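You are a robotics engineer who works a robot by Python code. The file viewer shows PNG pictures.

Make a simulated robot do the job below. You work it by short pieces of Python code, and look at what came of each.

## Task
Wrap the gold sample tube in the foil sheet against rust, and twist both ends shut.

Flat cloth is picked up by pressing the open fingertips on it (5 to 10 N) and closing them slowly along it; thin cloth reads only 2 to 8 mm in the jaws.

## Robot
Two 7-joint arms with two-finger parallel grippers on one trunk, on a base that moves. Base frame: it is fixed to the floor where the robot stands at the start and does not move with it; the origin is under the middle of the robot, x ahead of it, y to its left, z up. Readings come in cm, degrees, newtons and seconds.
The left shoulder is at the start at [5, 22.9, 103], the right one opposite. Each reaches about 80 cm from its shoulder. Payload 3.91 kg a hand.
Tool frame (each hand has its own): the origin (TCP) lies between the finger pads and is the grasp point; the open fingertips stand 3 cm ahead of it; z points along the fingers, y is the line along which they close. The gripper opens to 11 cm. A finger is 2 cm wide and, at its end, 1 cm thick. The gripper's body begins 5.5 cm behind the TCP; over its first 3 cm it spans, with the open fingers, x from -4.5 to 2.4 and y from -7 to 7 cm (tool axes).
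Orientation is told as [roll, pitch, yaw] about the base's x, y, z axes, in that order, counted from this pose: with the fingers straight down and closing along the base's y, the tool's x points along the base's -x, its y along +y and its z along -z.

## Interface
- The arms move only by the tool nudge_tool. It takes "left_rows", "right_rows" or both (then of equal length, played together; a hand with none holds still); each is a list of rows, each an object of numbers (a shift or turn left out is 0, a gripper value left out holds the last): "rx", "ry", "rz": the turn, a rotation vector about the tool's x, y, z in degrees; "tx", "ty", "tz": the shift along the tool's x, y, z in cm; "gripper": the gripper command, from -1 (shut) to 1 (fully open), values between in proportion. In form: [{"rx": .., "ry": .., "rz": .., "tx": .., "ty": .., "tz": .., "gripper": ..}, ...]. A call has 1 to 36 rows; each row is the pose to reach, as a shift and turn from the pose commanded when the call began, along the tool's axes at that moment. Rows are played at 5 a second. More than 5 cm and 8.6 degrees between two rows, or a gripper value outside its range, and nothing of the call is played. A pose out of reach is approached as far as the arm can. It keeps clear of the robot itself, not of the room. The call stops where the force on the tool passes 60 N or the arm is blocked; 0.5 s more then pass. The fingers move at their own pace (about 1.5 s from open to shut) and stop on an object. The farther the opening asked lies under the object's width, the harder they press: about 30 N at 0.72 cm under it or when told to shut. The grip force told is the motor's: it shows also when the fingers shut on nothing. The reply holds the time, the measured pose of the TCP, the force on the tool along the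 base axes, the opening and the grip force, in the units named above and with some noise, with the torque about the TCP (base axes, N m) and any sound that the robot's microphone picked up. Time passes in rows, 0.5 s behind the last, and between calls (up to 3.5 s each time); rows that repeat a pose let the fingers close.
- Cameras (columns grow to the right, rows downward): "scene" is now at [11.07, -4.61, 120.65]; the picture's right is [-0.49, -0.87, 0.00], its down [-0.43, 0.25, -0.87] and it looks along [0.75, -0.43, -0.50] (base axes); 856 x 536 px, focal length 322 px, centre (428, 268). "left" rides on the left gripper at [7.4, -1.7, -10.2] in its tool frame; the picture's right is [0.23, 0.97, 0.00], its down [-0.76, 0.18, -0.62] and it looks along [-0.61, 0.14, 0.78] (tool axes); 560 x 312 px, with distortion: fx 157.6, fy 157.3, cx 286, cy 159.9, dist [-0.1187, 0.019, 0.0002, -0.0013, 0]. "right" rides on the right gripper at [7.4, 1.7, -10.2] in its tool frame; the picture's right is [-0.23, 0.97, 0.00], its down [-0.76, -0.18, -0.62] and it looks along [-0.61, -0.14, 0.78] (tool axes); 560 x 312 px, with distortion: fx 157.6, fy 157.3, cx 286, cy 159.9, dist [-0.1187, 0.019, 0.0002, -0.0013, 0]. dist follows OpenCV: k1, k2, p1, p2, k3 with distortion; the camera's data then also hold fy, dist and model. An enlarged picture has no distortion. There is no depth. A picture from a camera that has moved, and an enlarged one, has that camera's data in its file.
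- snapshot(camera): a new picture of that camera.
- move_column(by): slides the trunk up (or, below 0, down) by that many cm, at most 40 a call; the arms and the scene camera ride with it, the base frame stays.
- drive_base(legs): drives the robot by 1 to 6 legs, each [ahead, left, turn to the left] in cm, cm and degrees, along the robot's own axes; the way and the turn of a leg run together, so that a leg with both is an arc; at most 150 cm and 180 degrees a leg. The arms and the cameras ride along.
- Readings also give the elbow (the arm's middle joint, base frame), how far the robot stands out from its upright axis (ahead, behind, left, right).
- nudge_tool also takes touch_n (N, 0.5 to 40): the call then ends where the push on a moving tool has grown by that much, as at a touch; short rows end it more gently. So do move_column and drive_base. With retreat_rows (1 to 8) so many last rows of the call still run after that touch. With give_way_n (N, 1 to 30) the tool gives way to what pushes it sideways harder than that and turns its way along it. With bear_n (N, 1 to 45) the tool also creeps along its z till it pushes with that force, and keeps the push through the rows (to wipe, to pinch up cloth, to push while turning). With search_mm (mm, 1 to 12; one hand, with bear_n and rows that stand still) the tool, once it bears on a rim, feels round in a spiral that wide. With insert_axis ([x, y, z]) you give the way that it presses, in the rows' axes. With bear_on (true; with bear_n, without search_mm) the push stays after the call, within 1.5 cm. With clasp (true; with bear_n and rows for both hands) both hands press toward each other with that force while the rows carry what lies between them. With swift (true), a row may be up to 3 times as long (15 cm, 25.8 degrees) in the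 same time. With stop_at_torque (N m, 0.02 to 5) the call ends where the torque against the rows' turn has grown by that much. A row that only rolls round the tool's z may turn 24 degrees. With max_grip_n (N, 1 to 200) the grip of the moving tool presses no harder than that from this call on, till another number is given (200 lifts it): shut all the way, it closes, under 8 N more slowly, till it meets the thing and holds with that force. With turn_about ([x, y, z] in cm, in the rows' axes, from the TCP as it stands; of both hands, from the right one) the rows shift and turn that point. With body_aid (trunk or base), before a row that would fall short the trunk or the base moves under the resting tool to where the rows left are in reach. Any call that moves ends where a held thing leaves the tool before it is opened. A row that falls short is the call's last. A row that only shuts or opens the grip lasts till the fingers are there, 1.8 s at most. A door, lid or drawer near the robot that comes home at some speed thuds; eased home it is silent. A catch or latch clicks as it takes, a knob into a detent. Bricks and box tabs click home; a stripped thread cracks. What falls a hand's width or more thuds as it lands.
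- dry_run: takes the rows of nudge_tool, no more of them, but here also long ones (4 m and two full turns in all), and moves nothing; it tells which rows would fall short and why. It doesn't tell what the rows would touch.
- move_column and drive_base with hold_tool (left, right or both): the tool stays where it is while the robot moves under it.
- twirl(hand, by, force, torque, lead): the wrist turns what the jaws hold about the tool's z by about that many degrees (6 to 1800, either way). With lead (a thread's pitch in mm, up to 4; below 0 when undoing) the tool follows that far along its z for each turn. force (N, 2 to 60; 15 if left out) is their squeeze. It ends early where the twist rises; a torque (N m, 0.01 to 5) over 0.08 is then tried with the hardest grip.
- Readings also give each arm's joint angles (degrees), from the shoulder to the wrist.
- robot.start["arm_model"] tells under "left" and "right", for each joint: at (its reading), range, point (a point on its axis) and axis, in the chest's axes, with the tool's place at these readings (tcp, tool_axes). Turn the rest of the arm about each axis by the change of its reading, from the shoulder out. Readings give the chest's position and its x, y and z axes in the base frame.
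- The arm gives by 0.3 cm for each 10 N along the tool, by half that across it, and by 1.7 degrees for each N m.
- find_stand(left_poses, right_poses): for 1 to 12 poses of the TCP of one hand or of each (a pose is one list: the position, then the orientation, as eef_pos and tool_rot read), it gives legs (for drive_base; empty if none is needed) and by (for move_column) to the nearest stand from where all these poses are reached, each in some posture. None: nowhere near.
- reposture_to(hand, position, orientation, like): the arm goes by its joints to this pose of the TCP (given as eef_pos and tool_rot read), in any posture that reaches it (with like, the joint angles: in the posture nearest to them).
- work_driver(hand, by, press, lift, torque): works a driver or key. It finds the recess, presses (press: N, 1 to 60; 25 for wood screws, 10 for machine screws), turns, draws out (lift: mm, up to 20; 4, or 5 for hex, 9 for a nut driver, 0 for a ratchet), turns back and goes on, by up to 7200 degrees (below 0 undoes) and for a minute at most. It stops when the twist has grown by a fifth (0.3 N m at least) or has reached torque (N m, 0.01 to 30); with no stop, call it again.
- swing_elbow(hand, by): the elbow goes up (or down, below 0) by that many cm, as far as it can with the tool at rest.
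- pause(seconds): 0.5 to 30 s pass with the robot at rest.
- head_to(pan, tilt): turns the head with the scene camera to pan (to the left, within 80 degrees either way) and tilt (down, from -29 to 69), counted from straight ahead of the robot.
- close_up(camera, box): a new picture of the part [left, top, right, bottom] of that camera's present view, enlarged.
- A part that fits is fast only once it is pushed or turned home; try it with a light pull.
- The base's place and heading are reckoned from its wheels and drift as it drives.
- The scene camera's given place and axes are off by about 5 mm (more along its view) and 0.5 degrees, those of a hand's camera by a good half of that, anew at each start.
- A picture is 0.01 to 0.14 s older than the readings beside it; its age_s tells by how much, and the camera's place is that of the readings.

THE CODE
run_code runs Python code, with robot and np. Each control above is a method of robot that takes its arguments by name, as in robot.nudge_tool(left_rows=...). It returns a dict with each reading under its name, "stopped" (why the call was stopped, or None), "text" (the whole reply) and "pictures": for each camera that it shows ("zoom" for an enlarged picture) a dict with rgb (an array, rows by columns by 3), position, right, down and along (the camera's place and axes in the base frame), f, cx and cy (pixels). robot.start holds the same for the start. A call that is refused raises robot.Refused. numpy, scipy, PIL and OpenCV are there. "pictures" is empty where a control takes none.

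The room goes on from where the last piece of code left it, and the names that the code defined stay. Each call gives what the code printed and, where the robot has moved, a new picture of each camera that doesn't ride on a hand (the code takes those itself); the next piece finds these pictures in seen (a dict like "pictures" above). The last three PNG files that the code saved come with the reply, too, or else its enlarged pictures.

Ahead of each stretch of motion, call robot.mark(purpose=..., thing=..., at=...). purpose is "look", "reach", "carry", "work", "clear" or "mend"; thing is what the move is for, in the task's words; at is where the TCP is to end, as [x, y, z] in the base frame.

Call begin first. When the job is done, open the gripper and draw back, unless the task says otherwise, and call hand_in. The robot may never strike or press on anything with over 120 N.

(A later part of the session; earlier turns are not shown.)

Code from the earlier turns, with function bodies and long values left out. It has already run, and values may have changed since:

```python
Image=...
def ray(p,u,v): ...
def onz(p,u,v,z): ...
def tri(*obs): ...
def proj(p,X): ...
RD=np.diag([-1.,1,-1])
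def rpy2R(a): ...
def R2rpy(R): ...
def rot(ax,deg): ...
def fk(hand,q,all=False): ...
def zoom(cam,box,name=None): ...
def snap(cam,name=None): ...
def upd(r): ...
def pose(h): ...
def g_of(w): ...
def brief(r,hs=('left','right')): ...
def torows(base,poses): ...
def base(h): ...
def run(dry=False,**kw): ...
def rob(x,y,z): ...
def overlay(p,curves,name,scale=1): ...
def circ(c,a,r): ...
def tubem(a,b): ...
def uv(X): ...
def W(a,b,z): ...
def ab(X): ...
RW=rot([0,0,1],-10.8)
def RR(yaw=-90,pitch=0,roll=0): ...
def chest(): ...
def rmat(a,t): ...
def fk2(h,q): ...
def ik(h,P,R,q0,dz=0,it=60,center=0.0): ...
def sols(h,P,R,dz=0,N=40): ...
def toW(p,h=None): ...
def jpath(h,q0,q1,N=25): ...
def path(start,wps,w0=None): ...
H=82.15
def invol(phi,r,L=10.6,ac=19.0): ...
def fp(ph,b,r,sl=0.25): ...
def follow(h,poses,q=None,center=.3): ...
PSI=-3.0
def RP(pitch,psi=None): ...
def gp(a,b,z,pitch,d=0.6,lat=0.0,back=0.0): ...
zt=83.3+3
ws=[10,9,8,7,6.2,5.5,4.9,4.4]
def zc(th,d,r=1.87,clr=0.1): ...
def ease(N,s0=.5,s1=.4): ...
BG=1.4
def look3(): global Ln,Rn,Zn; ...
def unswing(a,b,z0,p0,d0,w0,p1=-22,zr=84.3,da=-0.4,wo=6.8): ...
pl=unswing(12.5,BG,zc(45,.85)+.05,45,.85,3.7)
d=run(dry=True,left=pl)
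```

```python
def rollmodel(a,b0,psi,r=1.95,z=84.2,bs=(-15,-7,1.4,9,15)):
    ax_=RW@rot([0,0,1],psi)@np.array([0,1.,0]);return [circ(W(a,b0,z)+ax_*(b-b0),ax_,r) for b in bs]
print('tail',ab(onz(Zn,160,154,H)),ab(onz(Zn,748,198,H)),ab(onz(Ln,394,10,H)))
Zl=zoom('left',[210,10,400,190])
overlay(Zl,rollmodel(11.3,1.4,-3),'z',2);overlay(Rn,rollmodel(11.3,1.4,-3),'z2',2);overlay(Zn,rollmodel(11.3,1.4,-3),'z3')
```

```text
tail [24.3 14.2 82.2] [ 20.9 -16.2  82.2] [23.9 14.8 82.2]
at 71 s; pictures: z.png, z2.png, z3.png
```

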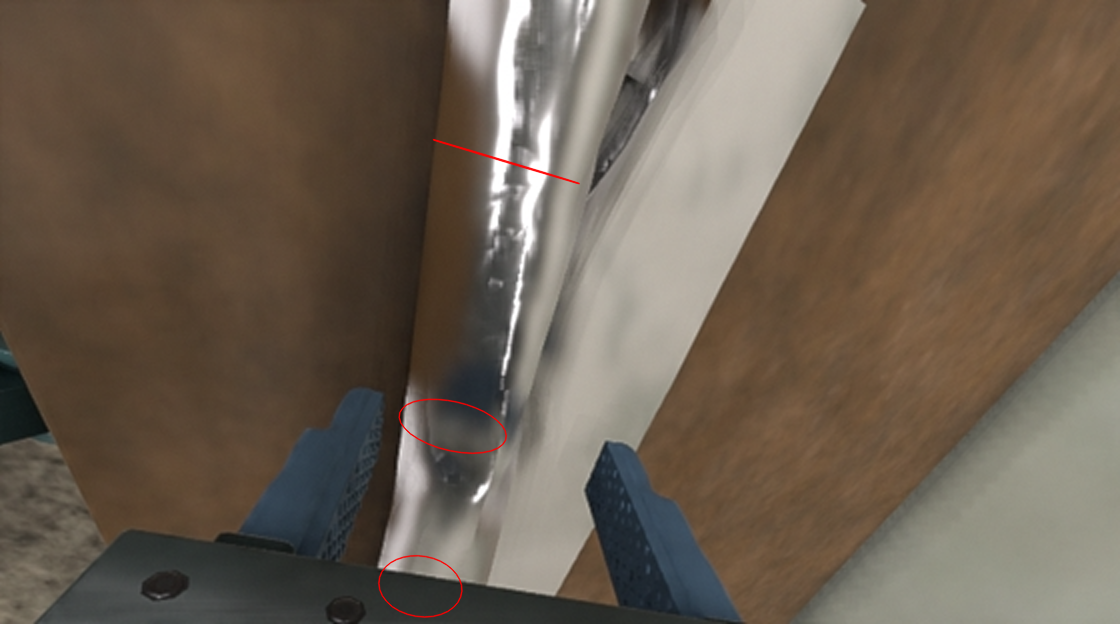

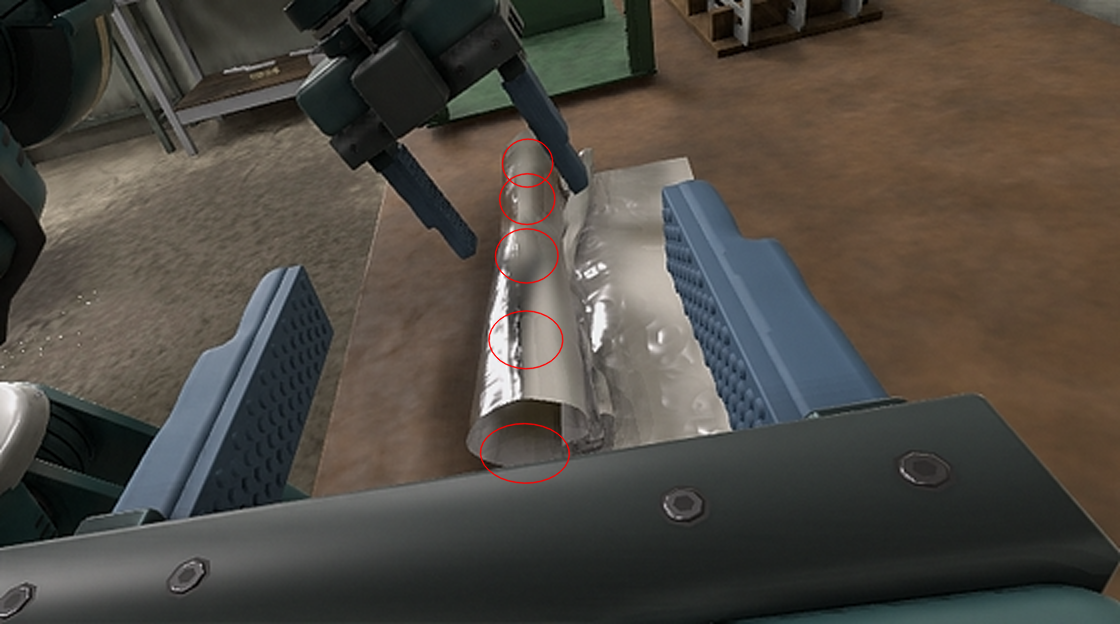

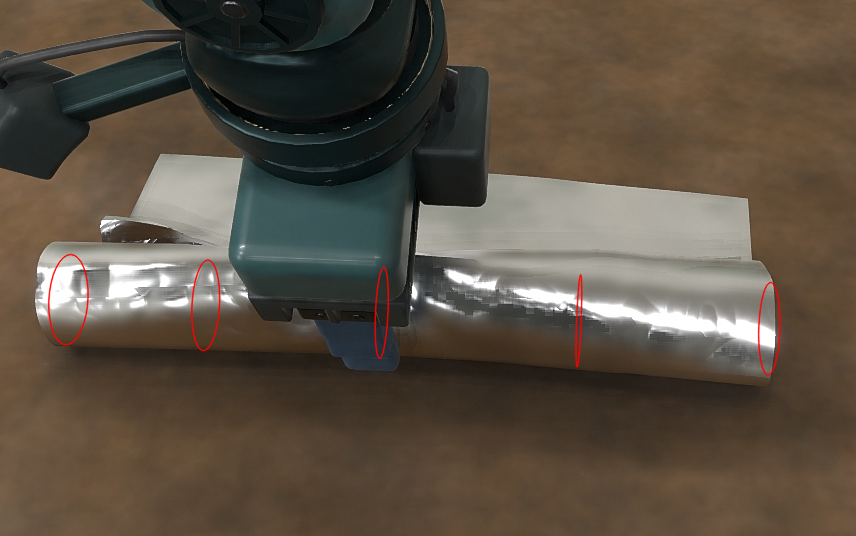

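```python
def regrip(a,wo=6.8,p=-33,z=84.3,d=.55):
    return [(*gp(a,BG,z,p+5,-1.6,.6),wo),(*gp(a,BG,z,p+1,-.7,1.0),wo-.2),(*gp(a,BG,z,p,.1,1.0),6.3),(*gp(a,BG,z,p,d,.9),6.0),
            (*gp(a,BG,z,p,d,.6),5.3),(*gp(a,BG,z,p,d,.3),4.6),(*gp(a,BG,z,p,d,.05),4.0),(*gp(a,BG,z,p,d,0),0)]
pl=regrip(11.35);pl+=[pl[-1]]
d=run(dry=True,left=pl)
r=run(left=pl,max_grip_n=22)
if 3.4<r['left_gripper_width']<4.4:
    robot.mark(purpose='work',thing='gold sample tube, rolled in the foil',at=list(gp(11.5,BG,84.35,36,.55)[0]))
    pl=[(*gp(11.35+.15*s,BG,84.33,-33+69*s,.55),0) for s in ease(11,.6,.6)]
    r=run(left=pl)
look3()
```

```text
every row is in reach
t 73.1 stopped None
left [83.83, 65.73, 86.59] [33.0, 0.0, -103.7] F [-0.2, -0.8, 0.1] T [-0.05, 0.01, -0.03] w 3.73 gf 20.6 q [110.9, 23.3, -109.8, 127.8, 65.1, -76.5, 16.7] el [81.64, 95.52, 112.59]
  > left joints allow a turn about the tool's z of: [210.0, -180.0]
t 75.7 stopped None
left [86.71, 65.03, 86.28] [-36.4, 0.0, -103.6] F [-1.4, 0.7, -1.4] T [0.01, -0.03, 0.03] w 3.67 gf 18.8 q [94.9, 11.6, -100.5, 67.7, 127.1, -105.3, -35.7] el [83.59, 88.56, 105.19]
  > left joints allow a turn about the tool's z of: [140.0, -230.0]
at 76 s; pictures: scene, right.png, left.png, z.png
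```

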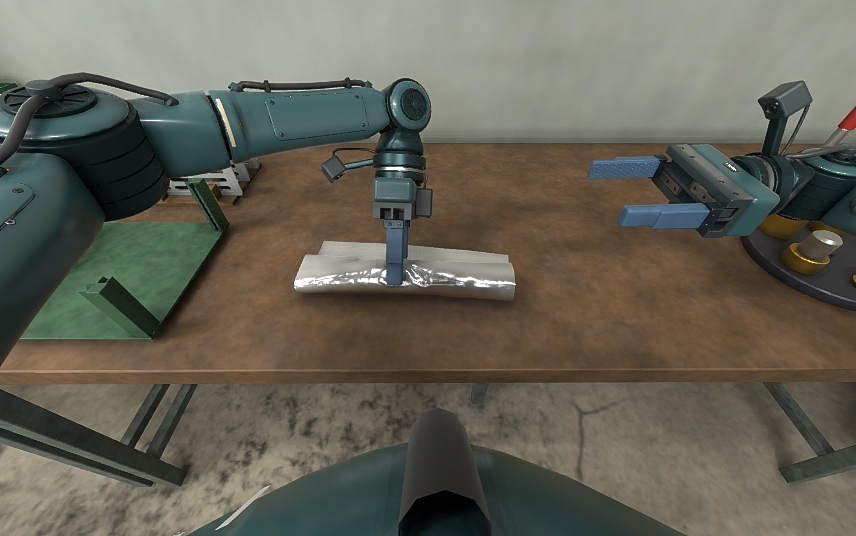

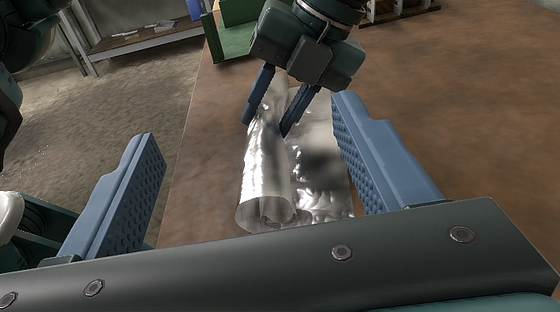

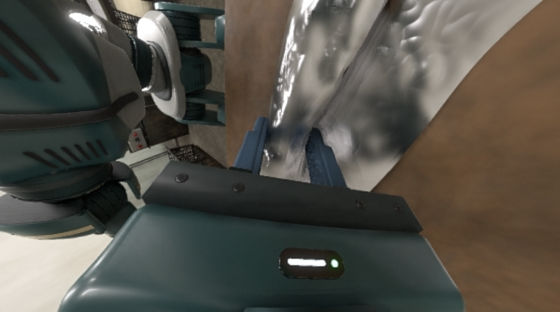

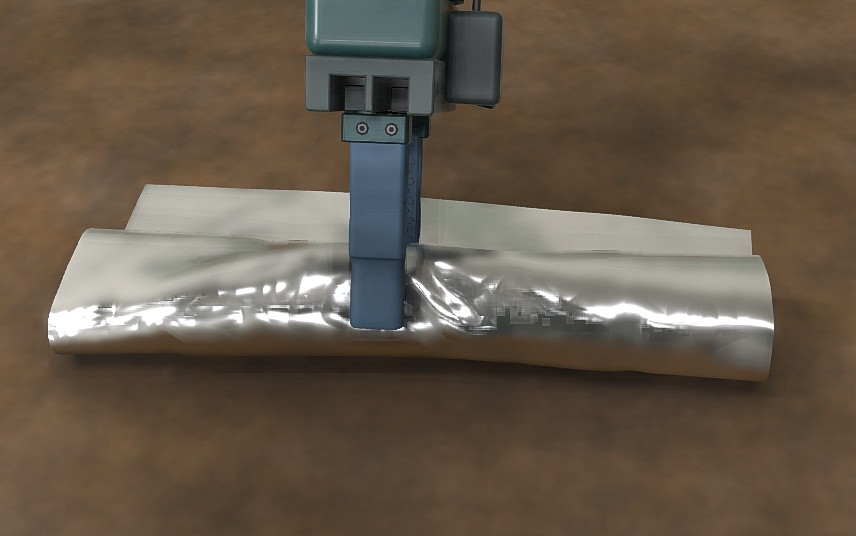

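```python
zoom('right',[270,140,340,190],'z');zoom('left',[270,0,450,130],'z2');zoom('scene',[285,225,405,305],'z3');
print('tail',ab(onz(Zn,146,184,H)),ab(onz(Zn,751,230,H)))
```

```text
tail [22.  14.4 82.2] [ 18.6 -16.   82.2]
at 76 s; pictures: z.png, z2.png, z3.png
```

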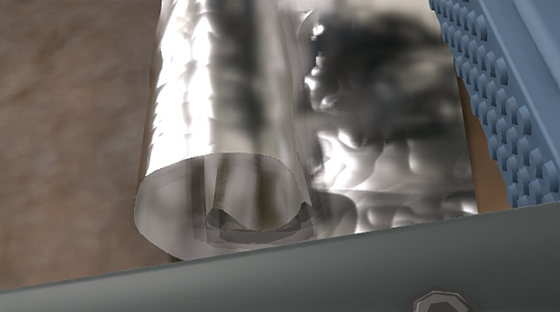

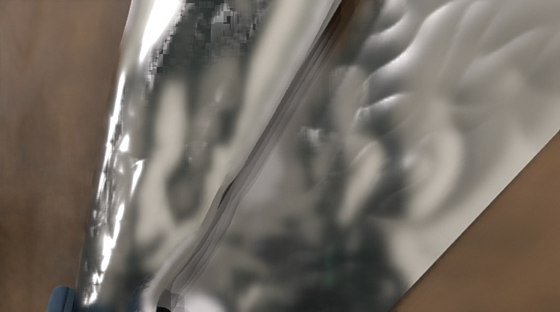

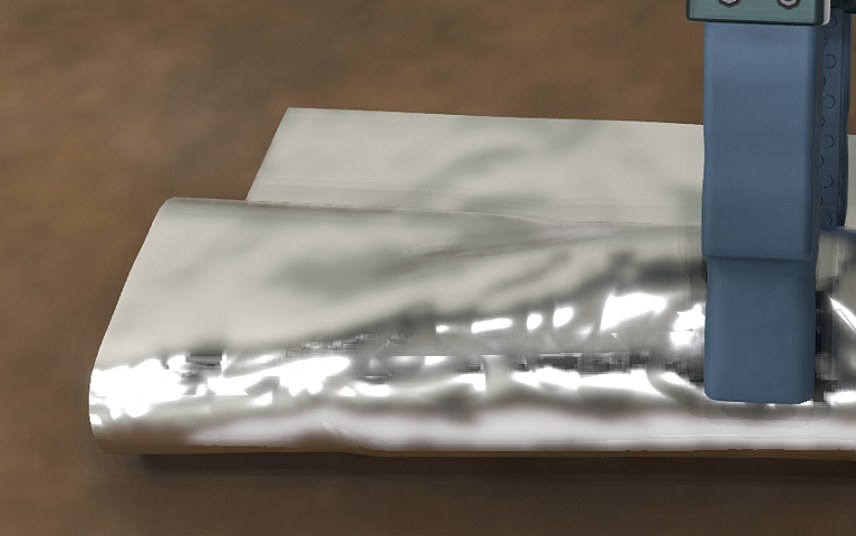

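```python
def pushpath(a0,z0,r,th0=36,th1=-20,b0=-54,b1=22,N=11,w0=3.7,w1=7.0,dl=0.22,rg=2.1,show=True):
    L=[];rho=.5
    for i in range(1,N+1):
        s=i/N;th=th0+(th1-th0)*s;be=b0+(b1-b0)*s
        phi=(be-b0)+rho/r*((be-b0)-(th-th0));ac=a0+rg*np.radians(phi)
        de=dl*np.clip((be-b0)/32,0,1);D=r+rho-de
        ca,cz=ac+D*np.sin(np.radians(be)),z0+D*np.cos(np.radians(be))
        w=w0+.5+(w1-w0-.5)*min(1,(i-1)/(N*.6));R=RP(th)
        P=W(ca,BG-(ca-a0)*np.tan(np.radians(-PSI)),cz)+R[:,1]*(w/2+rho)-R[:,2]*(3-rho)
        far=P+R[:,1]*(w/2+1)+R[:,2]*3
        if show: print(i,round(th),round(be),round(phi),'tube',round(ac,1),'tcp',ab(P),'w',round(w,1),'far tip z',round(far[2]-H,2))
        L.append((P,R,w))
    return L,ac
pl,ac=pushpath(11.5,84.27,1.85)
P,R=base('left');pl=[(P+R[:,1]*0.0,R,4.1)]+pl
robot.mark(purpose='work',thing='gold sample tube, rolled in the foil',at=list(pl[-1][0]))
r=run(left=pl)
look3()
```

```text
1 31 -47 10 tube 11.9 tcp [13.7  1.3 86.6] w 4.2 far tip z 0.33
2 26 -40 20 tube 12.2 tcp [14.4  1.2 87. ] w 4.6 far tip z 0.73
3 21 -33 30 tube 12.6 tcp [15.1  1.2 87.4] w 5.0 far tip z 1.18
4 16 -26 41 tube 13.0 tcp [15.8  1.2 87.7] w 5.5 far tip z 1.69
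5 11 -19 51 tube 13.4 tcp [16.5  1.1 88.1] w 5.9 far tip z 2.28
6 5 -13 61 tube 13.7 tcp [17.1  1.1 88.5] w 6.3 far tip z 2.96
7 0 -6 71 tube 14.1 tcp [17.8  1.1 88.9] w 6.7 far tip z 3.69
8 -5 1 81 tube 14.5 tcp [18.3  1.  89.2] w 7.0 far tip z 4.45
9 -10 8 91 tube 14.8 tcp [18.7  1.  89.5] w 7.0 far tip z 5.19
10 -15 15 102 tube 15.2 tcp [19.   1.  89.8] w 7.0 far tip z 5.88
11 -20 22 112 tube 15.6 tcp [19.3  1.  90. ] w 7.0 far tip z 6.53
t 78.9 stopped None
left [92.84, 63.45, 90.09] [19.7, -0.3, -103.7] F [0.0, 0.3, -0.1] T [0.0, 0.02, 0.02] w 7.01 gf 0.1 q [111.2, 21.4, -105.9, 99.4, 89.2, -73.3, -15.0] el [81.67, 94.5, 113.31]
  > left joints allow a turn about the tool's z of: [150.0, -180.0]
at 79 s; pictures: scene, right.png, left.png, z.png
```

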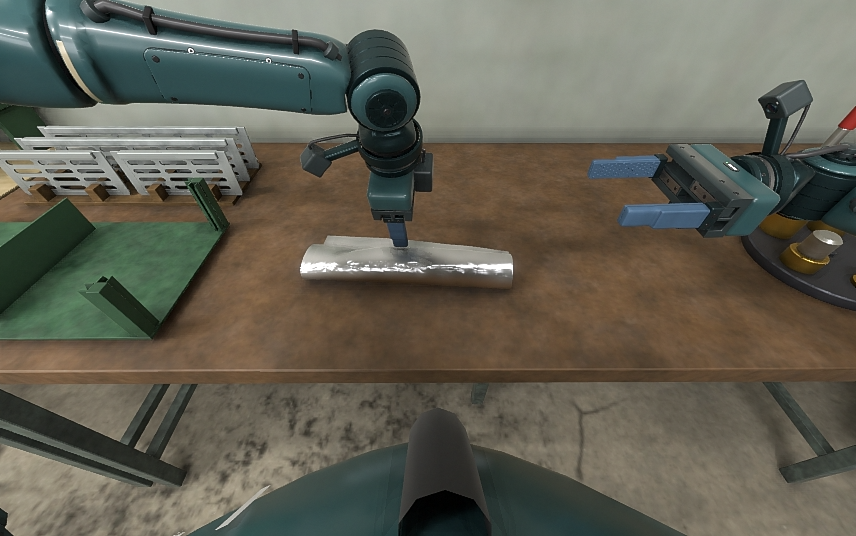

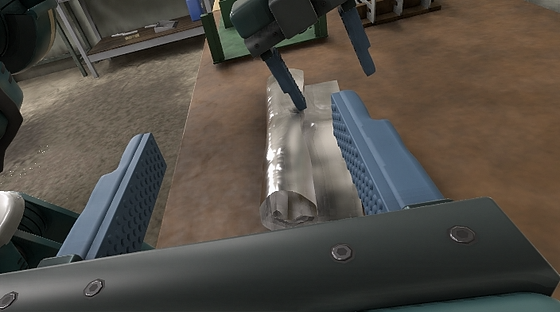

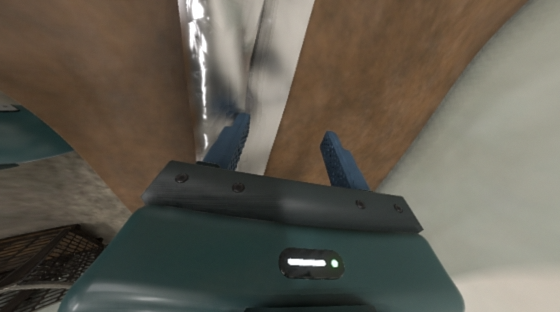

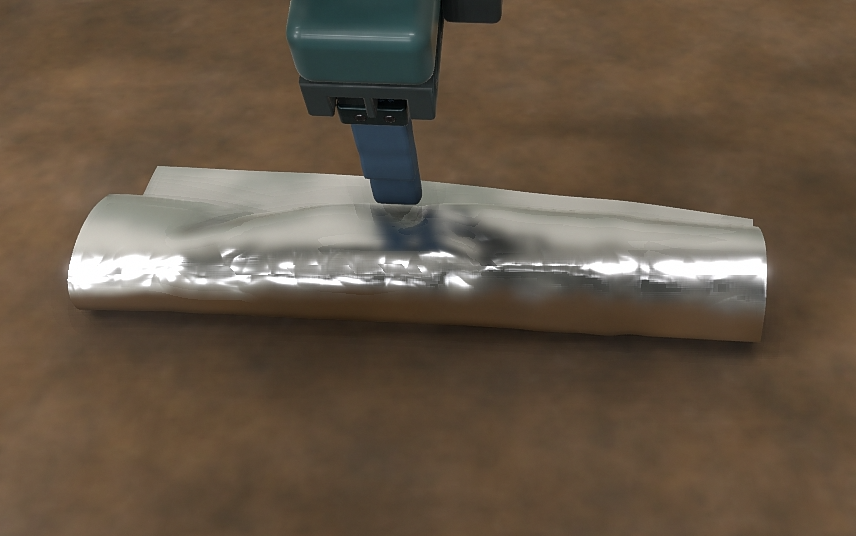

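```python
print('tail',ab(onz(Zn,157,166,H)),ab(onz(Zn,752,219,H)),ab(onz(Zn,430,181,H)),ab(onz(Ln,314,1,H)),ab(onz(Ln,265,174,H)))
Zl=zoom('left',[150,0,340,180])
m=rollmodel(14.2,1.2,-3)
overlay(Zl,m,'z',2);overlay(Rn,m,'z2',2);overlay(Zn,m,'z3')
```

```text
tail [23.3 14.1 82.2] [ 19.4 -16.2  82.2] [22.2 -0.1 82.2] [22.6 12.1 82.2] [20.4 -9.8 82.2]
at 79 s; pictures: z.png, z2.png, z3.png
```

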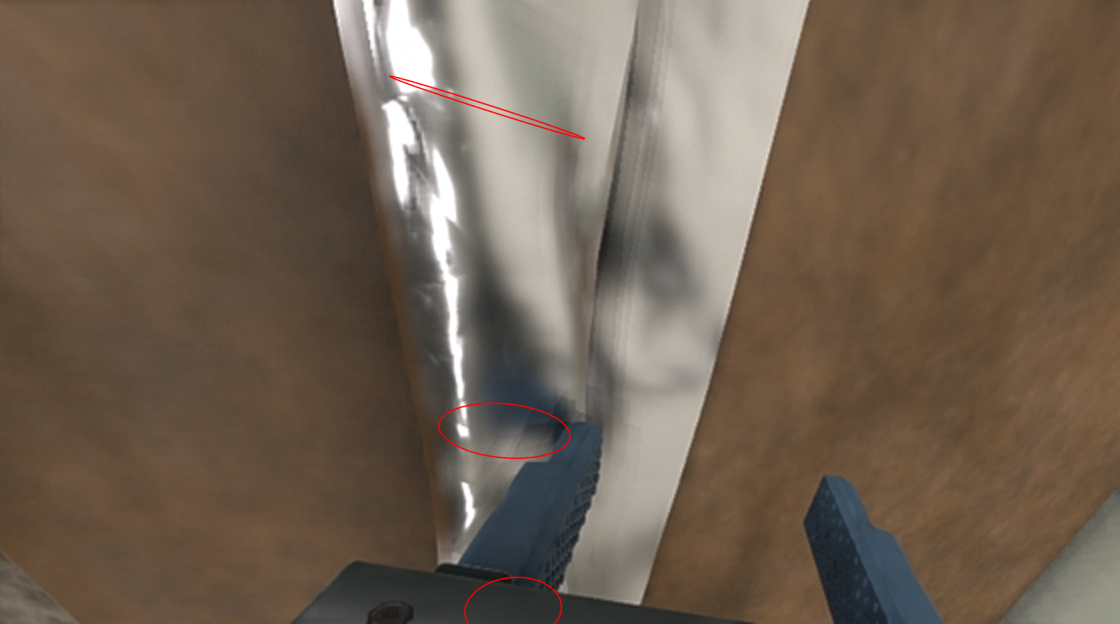

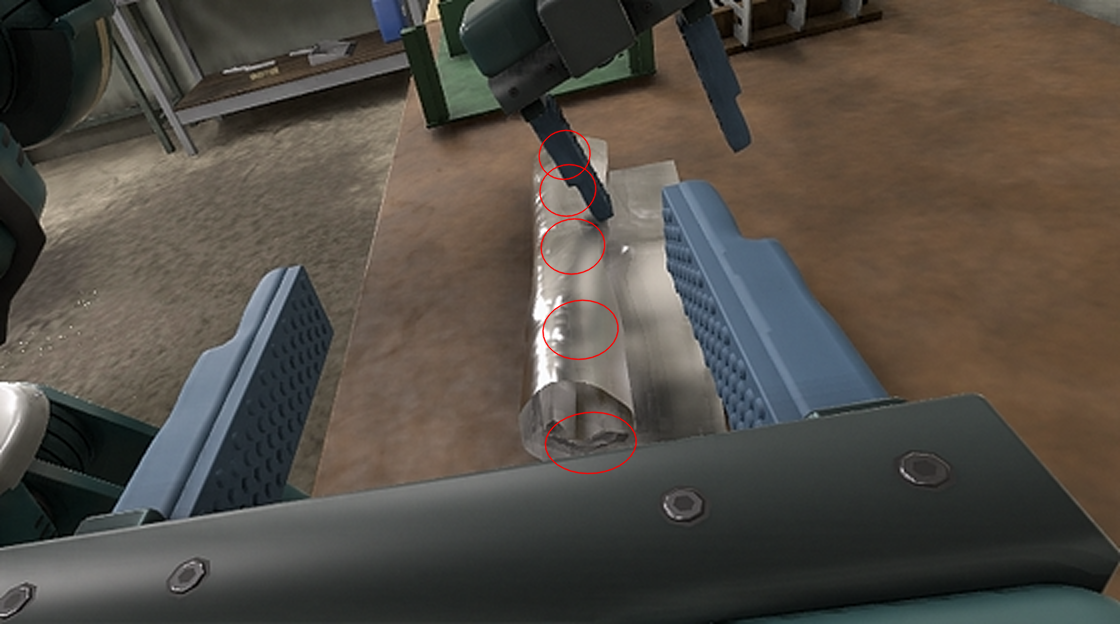

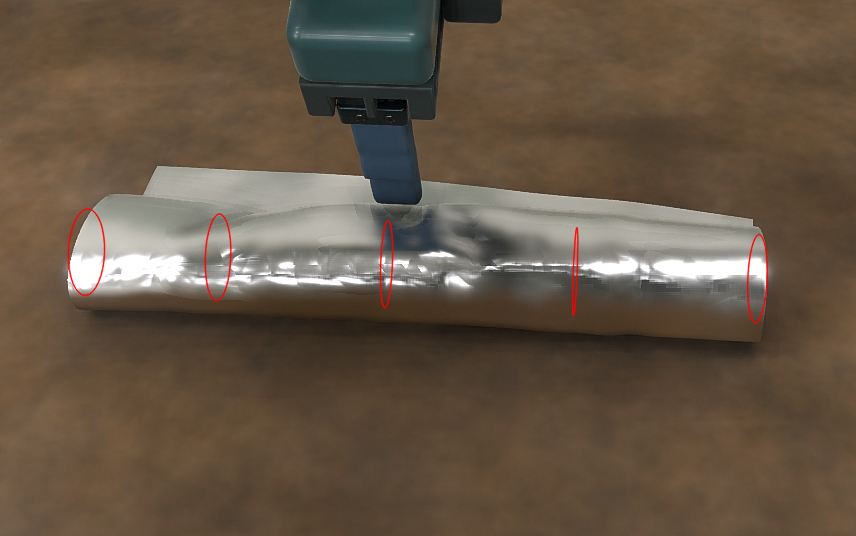

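```python
def regrip(a,p=-34,z=84.35,d=.6):
    return [(*gp(a-.9,BG,z,p+4,-1.5,1.0),7.2),(*gp(a-.9,BG,z,p+1,-.3,1.4),7.2),(*gp(a-.7,BG,z,p,d-.1,1.4),7.0),(*gp(a-.3,BG,z,p,d,1.15),6.3),
            (*gp(a,BG,z,p,d,.75),5.4),(*gp(a,BG,z,p,d,.35),4.6),(*gp(a,BG,z,p,d,.05),4.0),(*gp(a,BG,z,p,d,0),0),(*gp(a,BG,z,p,d,0),0)]
A=14.0
robot.mark(purpose='reach',thing='gold sample tube in the foil, next rolling stroke',at=list(gp(A,BG,84.35,-34,.6)[0]))
pl=[(*gp(A,BG-.2,84.3,p,d,lat),7.2) for p,d,lat in [(-20,-1.7,6.9),(-21,-2.8,6.0),(-22,-3.3,4.2),(-24,-3.3,2.1),(-27,-2.7,.6)]]+regrip(A)
r=run(left=pl,max_grip_n=22)
if 3.4<r['left_gripper_width']<4.4:
    robot.mark(purpose='work',thing='gold sample tube, rolled in the foil',at=list(gp(12,BG,84.35,37,.6)[0]))
    pl=[(*gp(A+(12-A)*s,BG,84.38,-34+71*s,.6),0) for s in ease(10,.7,.7)]
    r=run(left=pl)
look3();print('tail',ab(onz(Zn,146,184,H)))
```

```text
t 82.6 stopped None
left [86.45, 65.3, 86.41] [33.7, -0.1, -103.8] F [-0.4, 0.4, 0.5] T [0.0, 0.04, 0.02] w 3.71 gf 17.7 q [111.8, 23.2, -112.2, 123.3, 64.8, -72.7, 13.3] el [81.31, 95.27, 112.81]
  > left joints allow a turn about the tool's z of: [200.0, -190.0]
t 85.1 stopped None
left [87.21, 65.11, 86.28] [-37.2, -0.1, -103.8] F [0.3, -0.3, -0.6] T [0.01, -0.04, 0.01] w 3.75 gf 17.3 q [95.0, 10.7, -101.8, 65.4, 128.2, -105.8, -37.5] el [83.56, 88.17, 105.07]
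  > left joints allow a turn about the tool's z of: [140.0, -230.0]
tail [22.2 14.5 82.2]
at 85 s; pictures: scene, right.png, left.png, z.png
```

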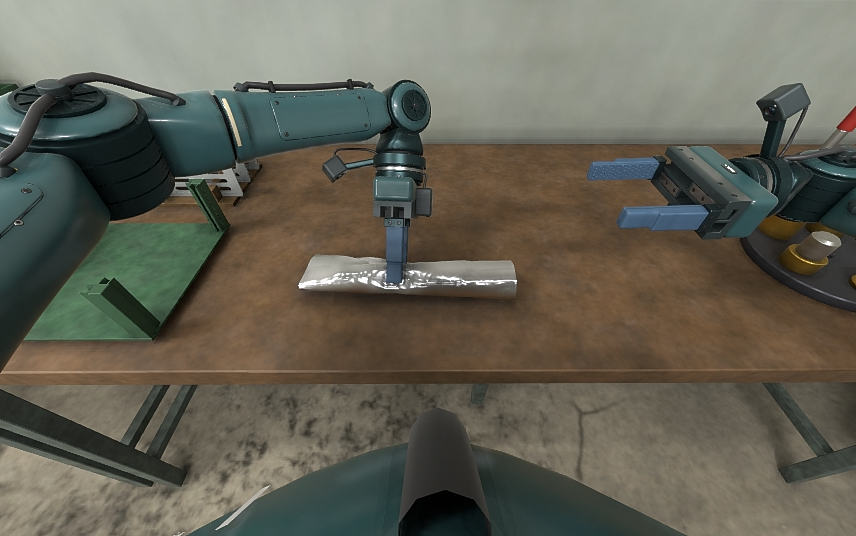

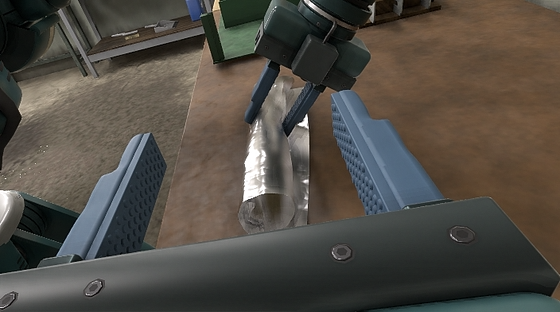

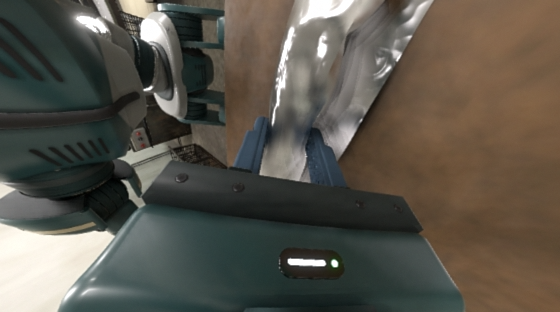

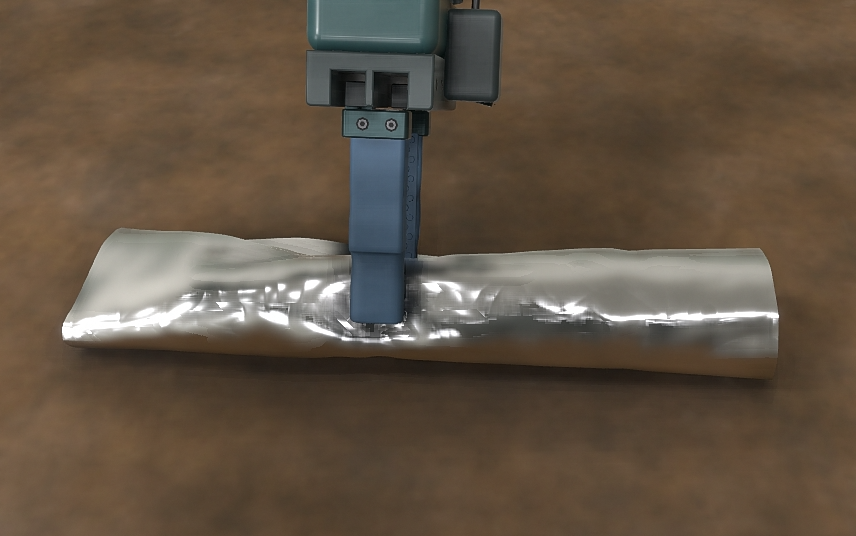

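```python
robot.mark(purpose='reach',thing='gold sample tube in the foil, next rolling stroke',at=list(gp(11.7,BG,84.35,-34,.6)[0]))
pl=unswing(12,BG,84.38,37,.6,3.75,p1=-22,zr=84.5,da=-.3,wo=7.2)
r=run(left=pl)
look3()
Zl=zoom('left',[210,10,400,190])
m=rollmodel(11.7,1.4,-3)
overlay(Zl,m,'z',2);overlay(Rn,m,'z2',2);overlay(Zn,m,'z3')
```

```text
t 88.0 stopped None
left [83.88, 65.64, 89.42] [22.0, -0.2, -104.0] F [0.1, 0.0, -0.5] T [-0.01, -0.01, 0.01] w 7.21 gf 0.0 q [116.8, 24.3, -107.9, 120.9, 85.4, -72.7, 3.6] el [80.21, 96.29, 115.62]
  > left joints allow a turn about the tool's z of: [170.0, -170.0]
at 88 s; pictures: scene, z.png, z2.png, z3.png
```

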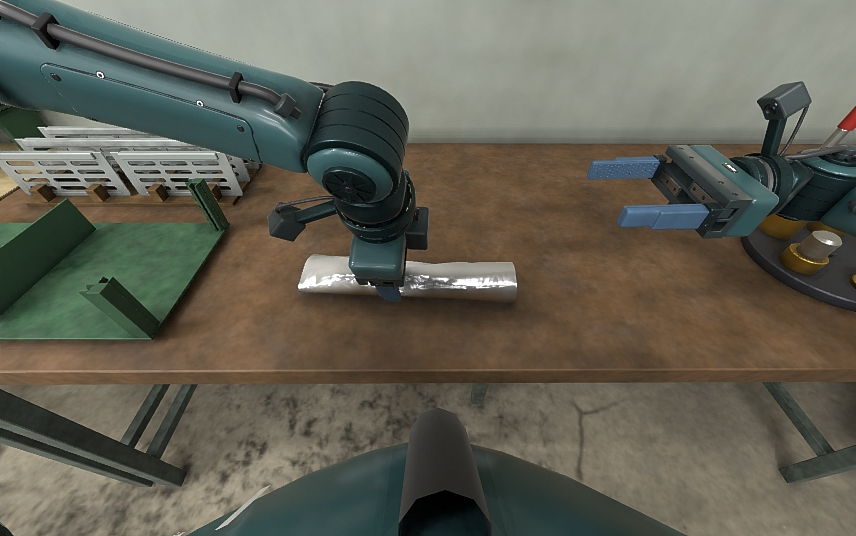

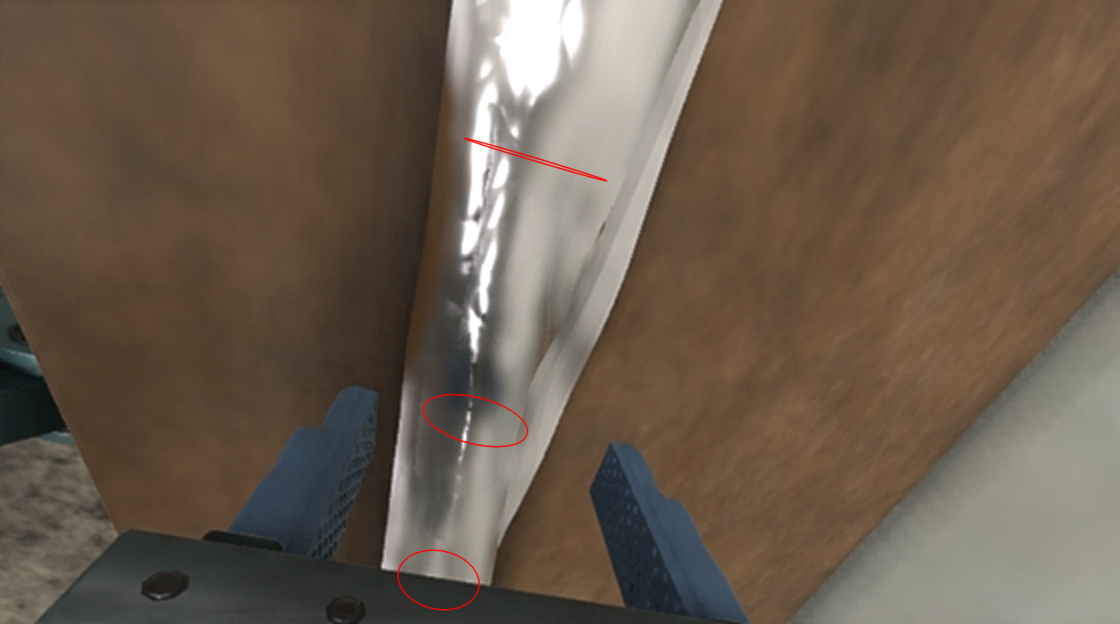

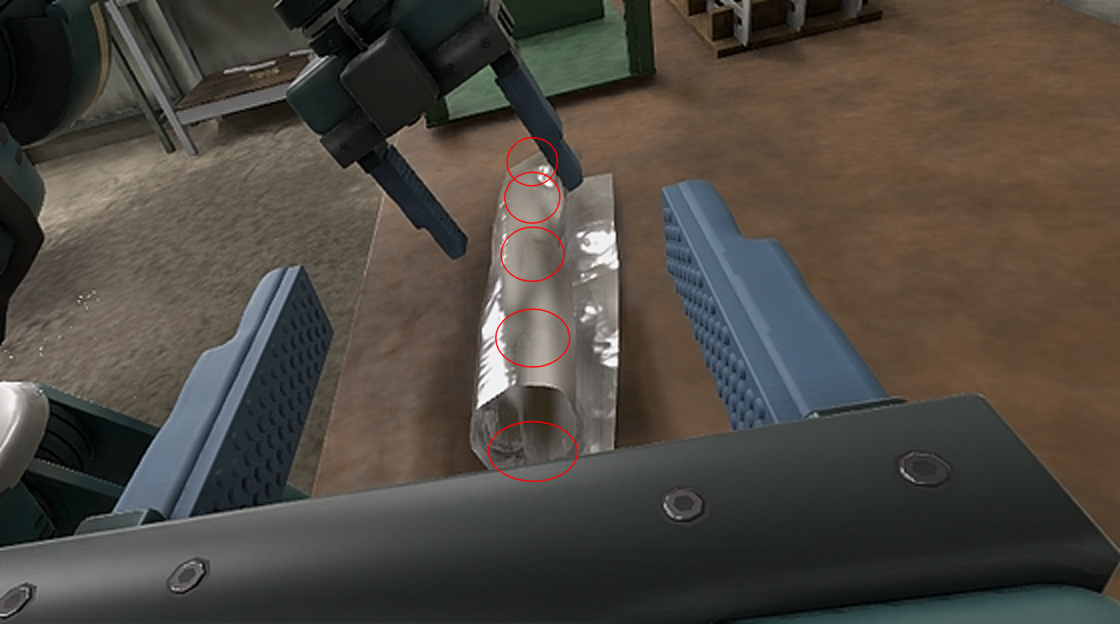

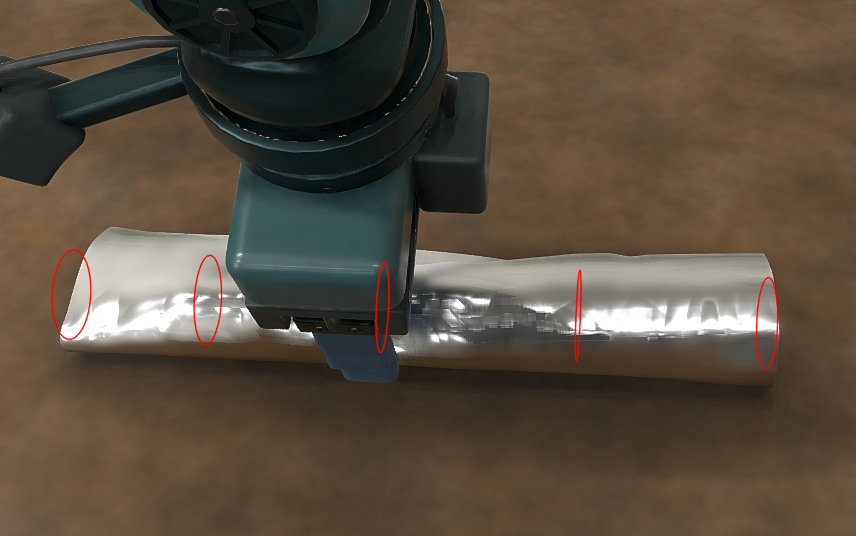

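```python
A=11.45
r=run(left=regrip(A),max_grip_n=22)
if 3.4<r['left_gripper_width']<4.4:
    w0=r['left_gripper_width']
    robot.mark(purpose='work',thing='gold sample tube, rolled in the foil',at=list(gp(12.3,BG,84.35,37,.6)[0]))
    pl=[(*gp(A+(12.3-A)*s,BG,84.38,-34+71*s,.6),0) for s in ease(10,.7,.7)]
    r=run(left=pl)
    look3();Image.fromarray(Rn['rgb']).save('z4.png')
    robot.mark(purpose='reach',thing='gold sample tube in the foil, last rolling stroke',at=list(gp(11.7,BG,84.35,-30,.9)[0]))
    pl=unswing(12.3,BG,84.38,37,.6,r['left_gripper_width'],p1=-22,zr=84.5,da=-.5,wo=7.2)
    r=run(left=pl)
look3()
Zl=zoom('left',[210,10,400,190])
m=rollmodel(11.7,1.4,-3)
overlay(Zl,m,'z',2);overlay(Rn,m,'z2',2);overlay(Zn,m,'z3')
```

```text
t 90.7 stopped None
left [83.95, 65.59, 86.41] [34.1, -0.2, -103.5] F [0.1, 1.1, 3.1] T [0.0, -0.05, 0.03] w 3.71 gf 18.2 q [115.3, 21.0, -114.4, 128.0, 65.1, -72.7, 20.1] el [81.12, 94.29, 114.77]
  > left joints allow a turn about the tool's z of: [220.0, -180.0]
t 93.1 stopped None
left [87.38, 64.77, 86.29] [-37.1, 0.0, -103.7] F [-0.4, -0.6, -2.1] T [-0.03, -0.01, 0.01] w 3.69 gf 17.8 q [97.0, 9.7, -104.9, 64.1, 130.8, -105.1, -38.9] el [83.62, 87.61, 105.73]
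  > left joints allow a turn about the tool's z of: [140.0, -230.0]
t 96.0 stopped None
left [83.76, 65.69, 89.66] [22.0, -0.2, -103.6] F [-0.3, -1.0, 0.0] T [-0.01, 0.03, 0.0] w 7.16 gf 0.0 q [118.9, 23.6, -109.7, 120.9, 86.6, -71.0, 4.0] el [79.99, 95.75, 116.0]
  > left joints allow a turn about the tool's z of: [170.0, -170.0]
at 96 s; pictures: scene, z.png, z2.png, z3.png
```

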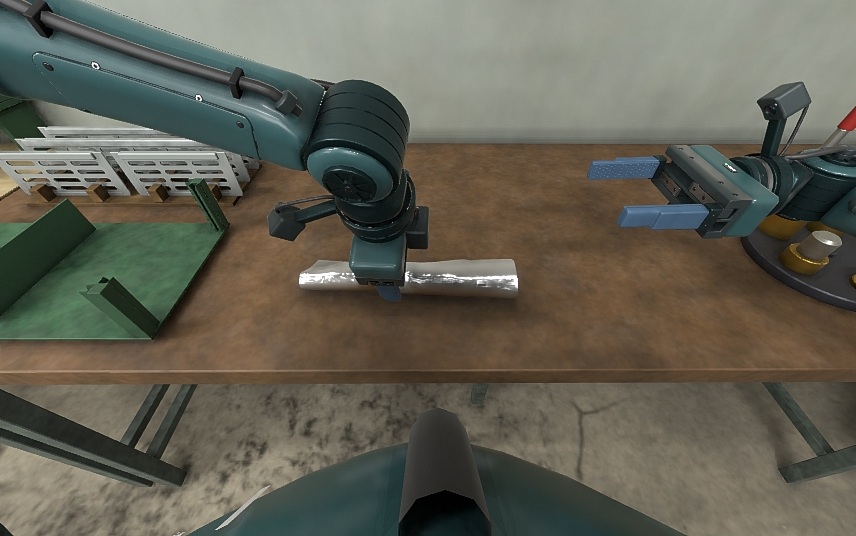

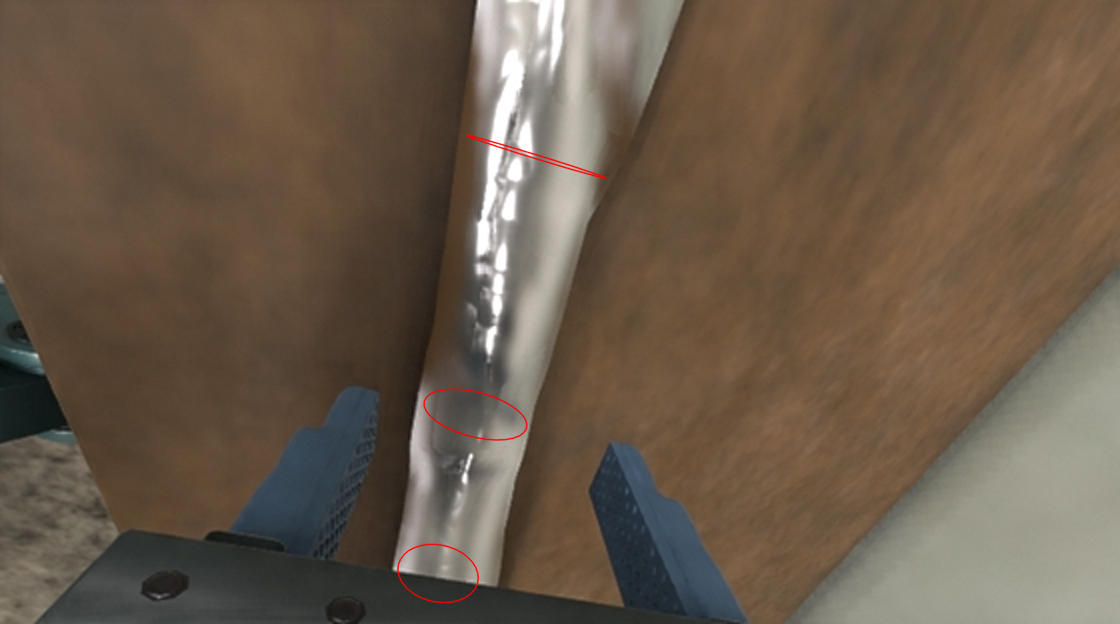

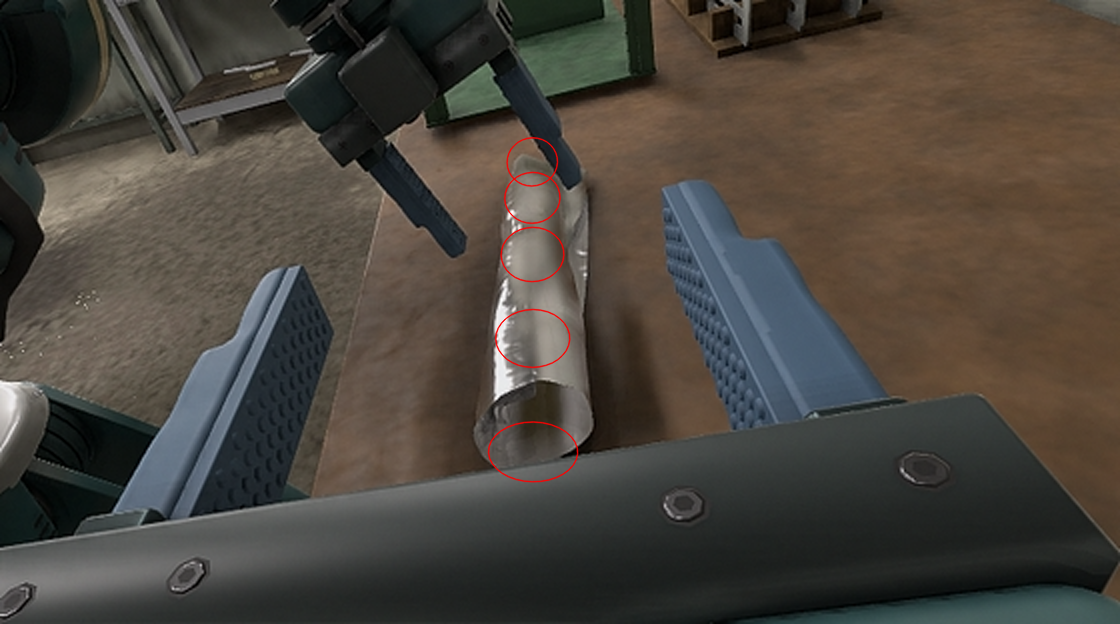

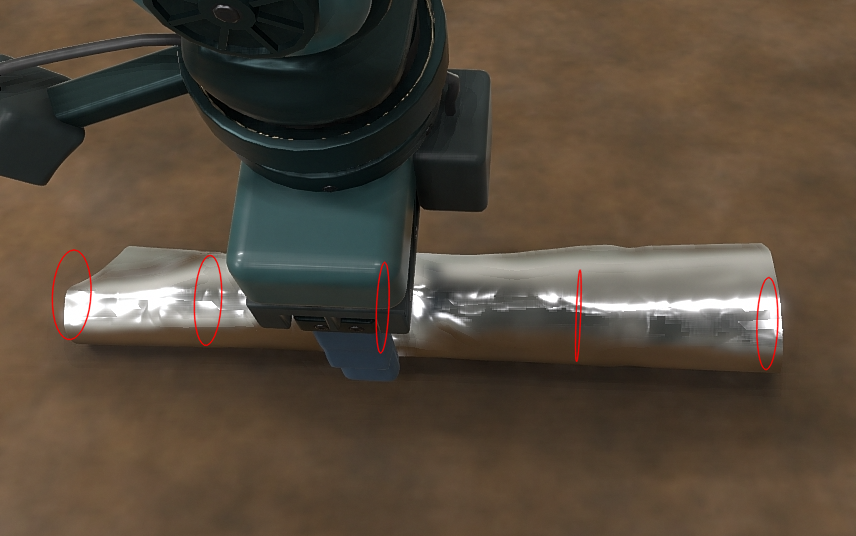

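```python
BG=0.1;A=11.8;DG=0.95
pl=[(*gp(A-.8,.8,84.45,-25,-1.3,1.0),7.2),(*gp(A-.8,.3,84.45,-27,0,1.3),7.2),(*gp(A-.6,BG,84.42,-27,DG-.1,1.3),7.0),(*gp(A-.3,BG,84.4,-27,DG,1.1),6.3),
    (*gp(A,BG,84.4,-27,DG,.75),5.4),(*gp(A,BG,84.38,-27,DG,.35),4.6),(*gp(A,BG,84.35,-27,DG,.05),4.0),(*gp(A,BG,84.35,-27,DG,0),0),(*gp(A,BG,84.35,-27,DG,0),0)]
r=run(left=pl,max_grip_n=30)
if 3.4<r['left_gripper_width']<4.4:
    robot.mark(purpose='work',thing='gold sample tube, seam rolled under',at=list(gp(13,BG,84.6,38,DG)[0]))
    pl=[(*gp(A+(13-A)*s,BG,max(84.35,zc(-27+65*s,DG,clr=0.05)),-27+65*s,DG),0) for s in ease(9,.7,.7)]
    r=run(left=pl)
look3()
ZT=99
follow('left',[(W(12,0,ZT+2.05),RR(y)) for y in (-90,-45,0,45,90)])
def RT(t): return RR(-90,0,90)@rot([0,0,1],t)
follow('right',[(W(12,b,ZT),RT(t)) for b,t in [(-25,0),(-25,80),(-25,160),(-25,240),(-14,240),(-13,160),(-13,80),(-13,0),(-13,-80)]]);
```

```text
t 98.3 stopped None
left [84.43, 64.38, 86.3] [27.1, -0.3, -103.6] F [1.2, 0.6, 2.8] T [0.0, -0.02, 0.05] w 3.71 gf 30.8 q [116.2, 19.2, -113.9, 121.1, 75.9, -68.5, 12.2] el [80.77, 93.36, 115.28]
  > left joints allow a turn about the tool's z of: [190.0, -180.0]
t 101.0 stopped None
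left [87.73, 63.44, 86.22] [-37.9, -0.1, -103.7] F [0.2, 0.8, -1.2] T [0.01, -0.02, -0.01] w 3.67 gf 29.9 q [96.0, 6.3, -105.2, 59.2, 131.3, -106.1, -40.2] el [83.09, 85.72, 105.84]
  > left joints allow a turn about the tool's z of: [130.0, -230.0]
[ 12.   0. 101.] [122.   18.7 -99.3  91.7 120.2 -90.9 -19.4] err 0.0 margin 24 [ 30.6  31.  118.6]
[ 12.   0. 101.] [122.3  18.6 -99.7  91.7 120.5 -90.7  25.5] err 0.0 margin 24 [ 30.5  30.9 118.7]
[ 12.   0. 101.] [122.3  18.6 -99.7  91.7 120.5 -90.6  70.5] err 0.0 margin 24 [ 30.5  30.9 118.7]
[ 12.   0. 101.] [ 123.1   18.5 -100.7   91.7  121.2  -90.   115.1] err 0.0 margin 25 [ 30.4  30.9 119. ]
[ 12.   0. 101.] [ 129.7   16.8 -109.2   91.7  127.7  -84.4  156.3] err 0.0 margin 16 [ 28.7  30.1 121.7]
[ 12. -25.  99.] [ 63.2  74.6 -65.5 102.4  -7.1  63.6 -89.9] err 0.0 margin 42 [ 14.3 -52.3  99.2]
[ 12. -25.  99.] [ 71.2  75.3 -75.  102.4  -4.2  63.3 -12.4] err 0.0 margin 42 [ 14.4 -52.4 100.3]
[ 12. -25.  99.] [ 77.   75.6 -81.8 102.4  -2.2  63.2  65.9] err 0.0 margin 42 [ 14.4 -52.4 101.1]
[ 12. -25.  99.] [ 88.   75.7 -94.8 102.4   1.4  63.2 142.7] err 0.0 margin 29 [ 14.6 -52.4 102.5]
[ 12. -14.  99.] [  93.3   64.2 -101.4  110.9    7.2   43.9  137.8] err 0.0 margin 33 [ 20.2 -50.  103.4]
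[ 12. -13.  99.] [ 76.3  63.  -80.7 111.3  -6.2  42.1  69.2] err 0.0 margin 33 [ 20.4 -49.6  99.5]
[ 12. -13.  99.] [ 61.   60.6 -61.8 111.3 -19.6  43.9   0.4] err 0.0 margin 33 [ 20.1 -49.   95.7]
[ 12. -13.  99.] [ 47.1  54.8 -43.2 111.3 -34.2  48.3 -67.6] err 0.0 margin 33 [ 19.9 -47.5  91.1]
[ 12. -13.  99.] [  32.7   38.1  -18.6  111.3  -57.1   62.7 -130.7] err 0.0 margin 33 [ 20.  -41.5  83.1]
at 101 s; pictures: scene, right.png, left.png, z.png
```

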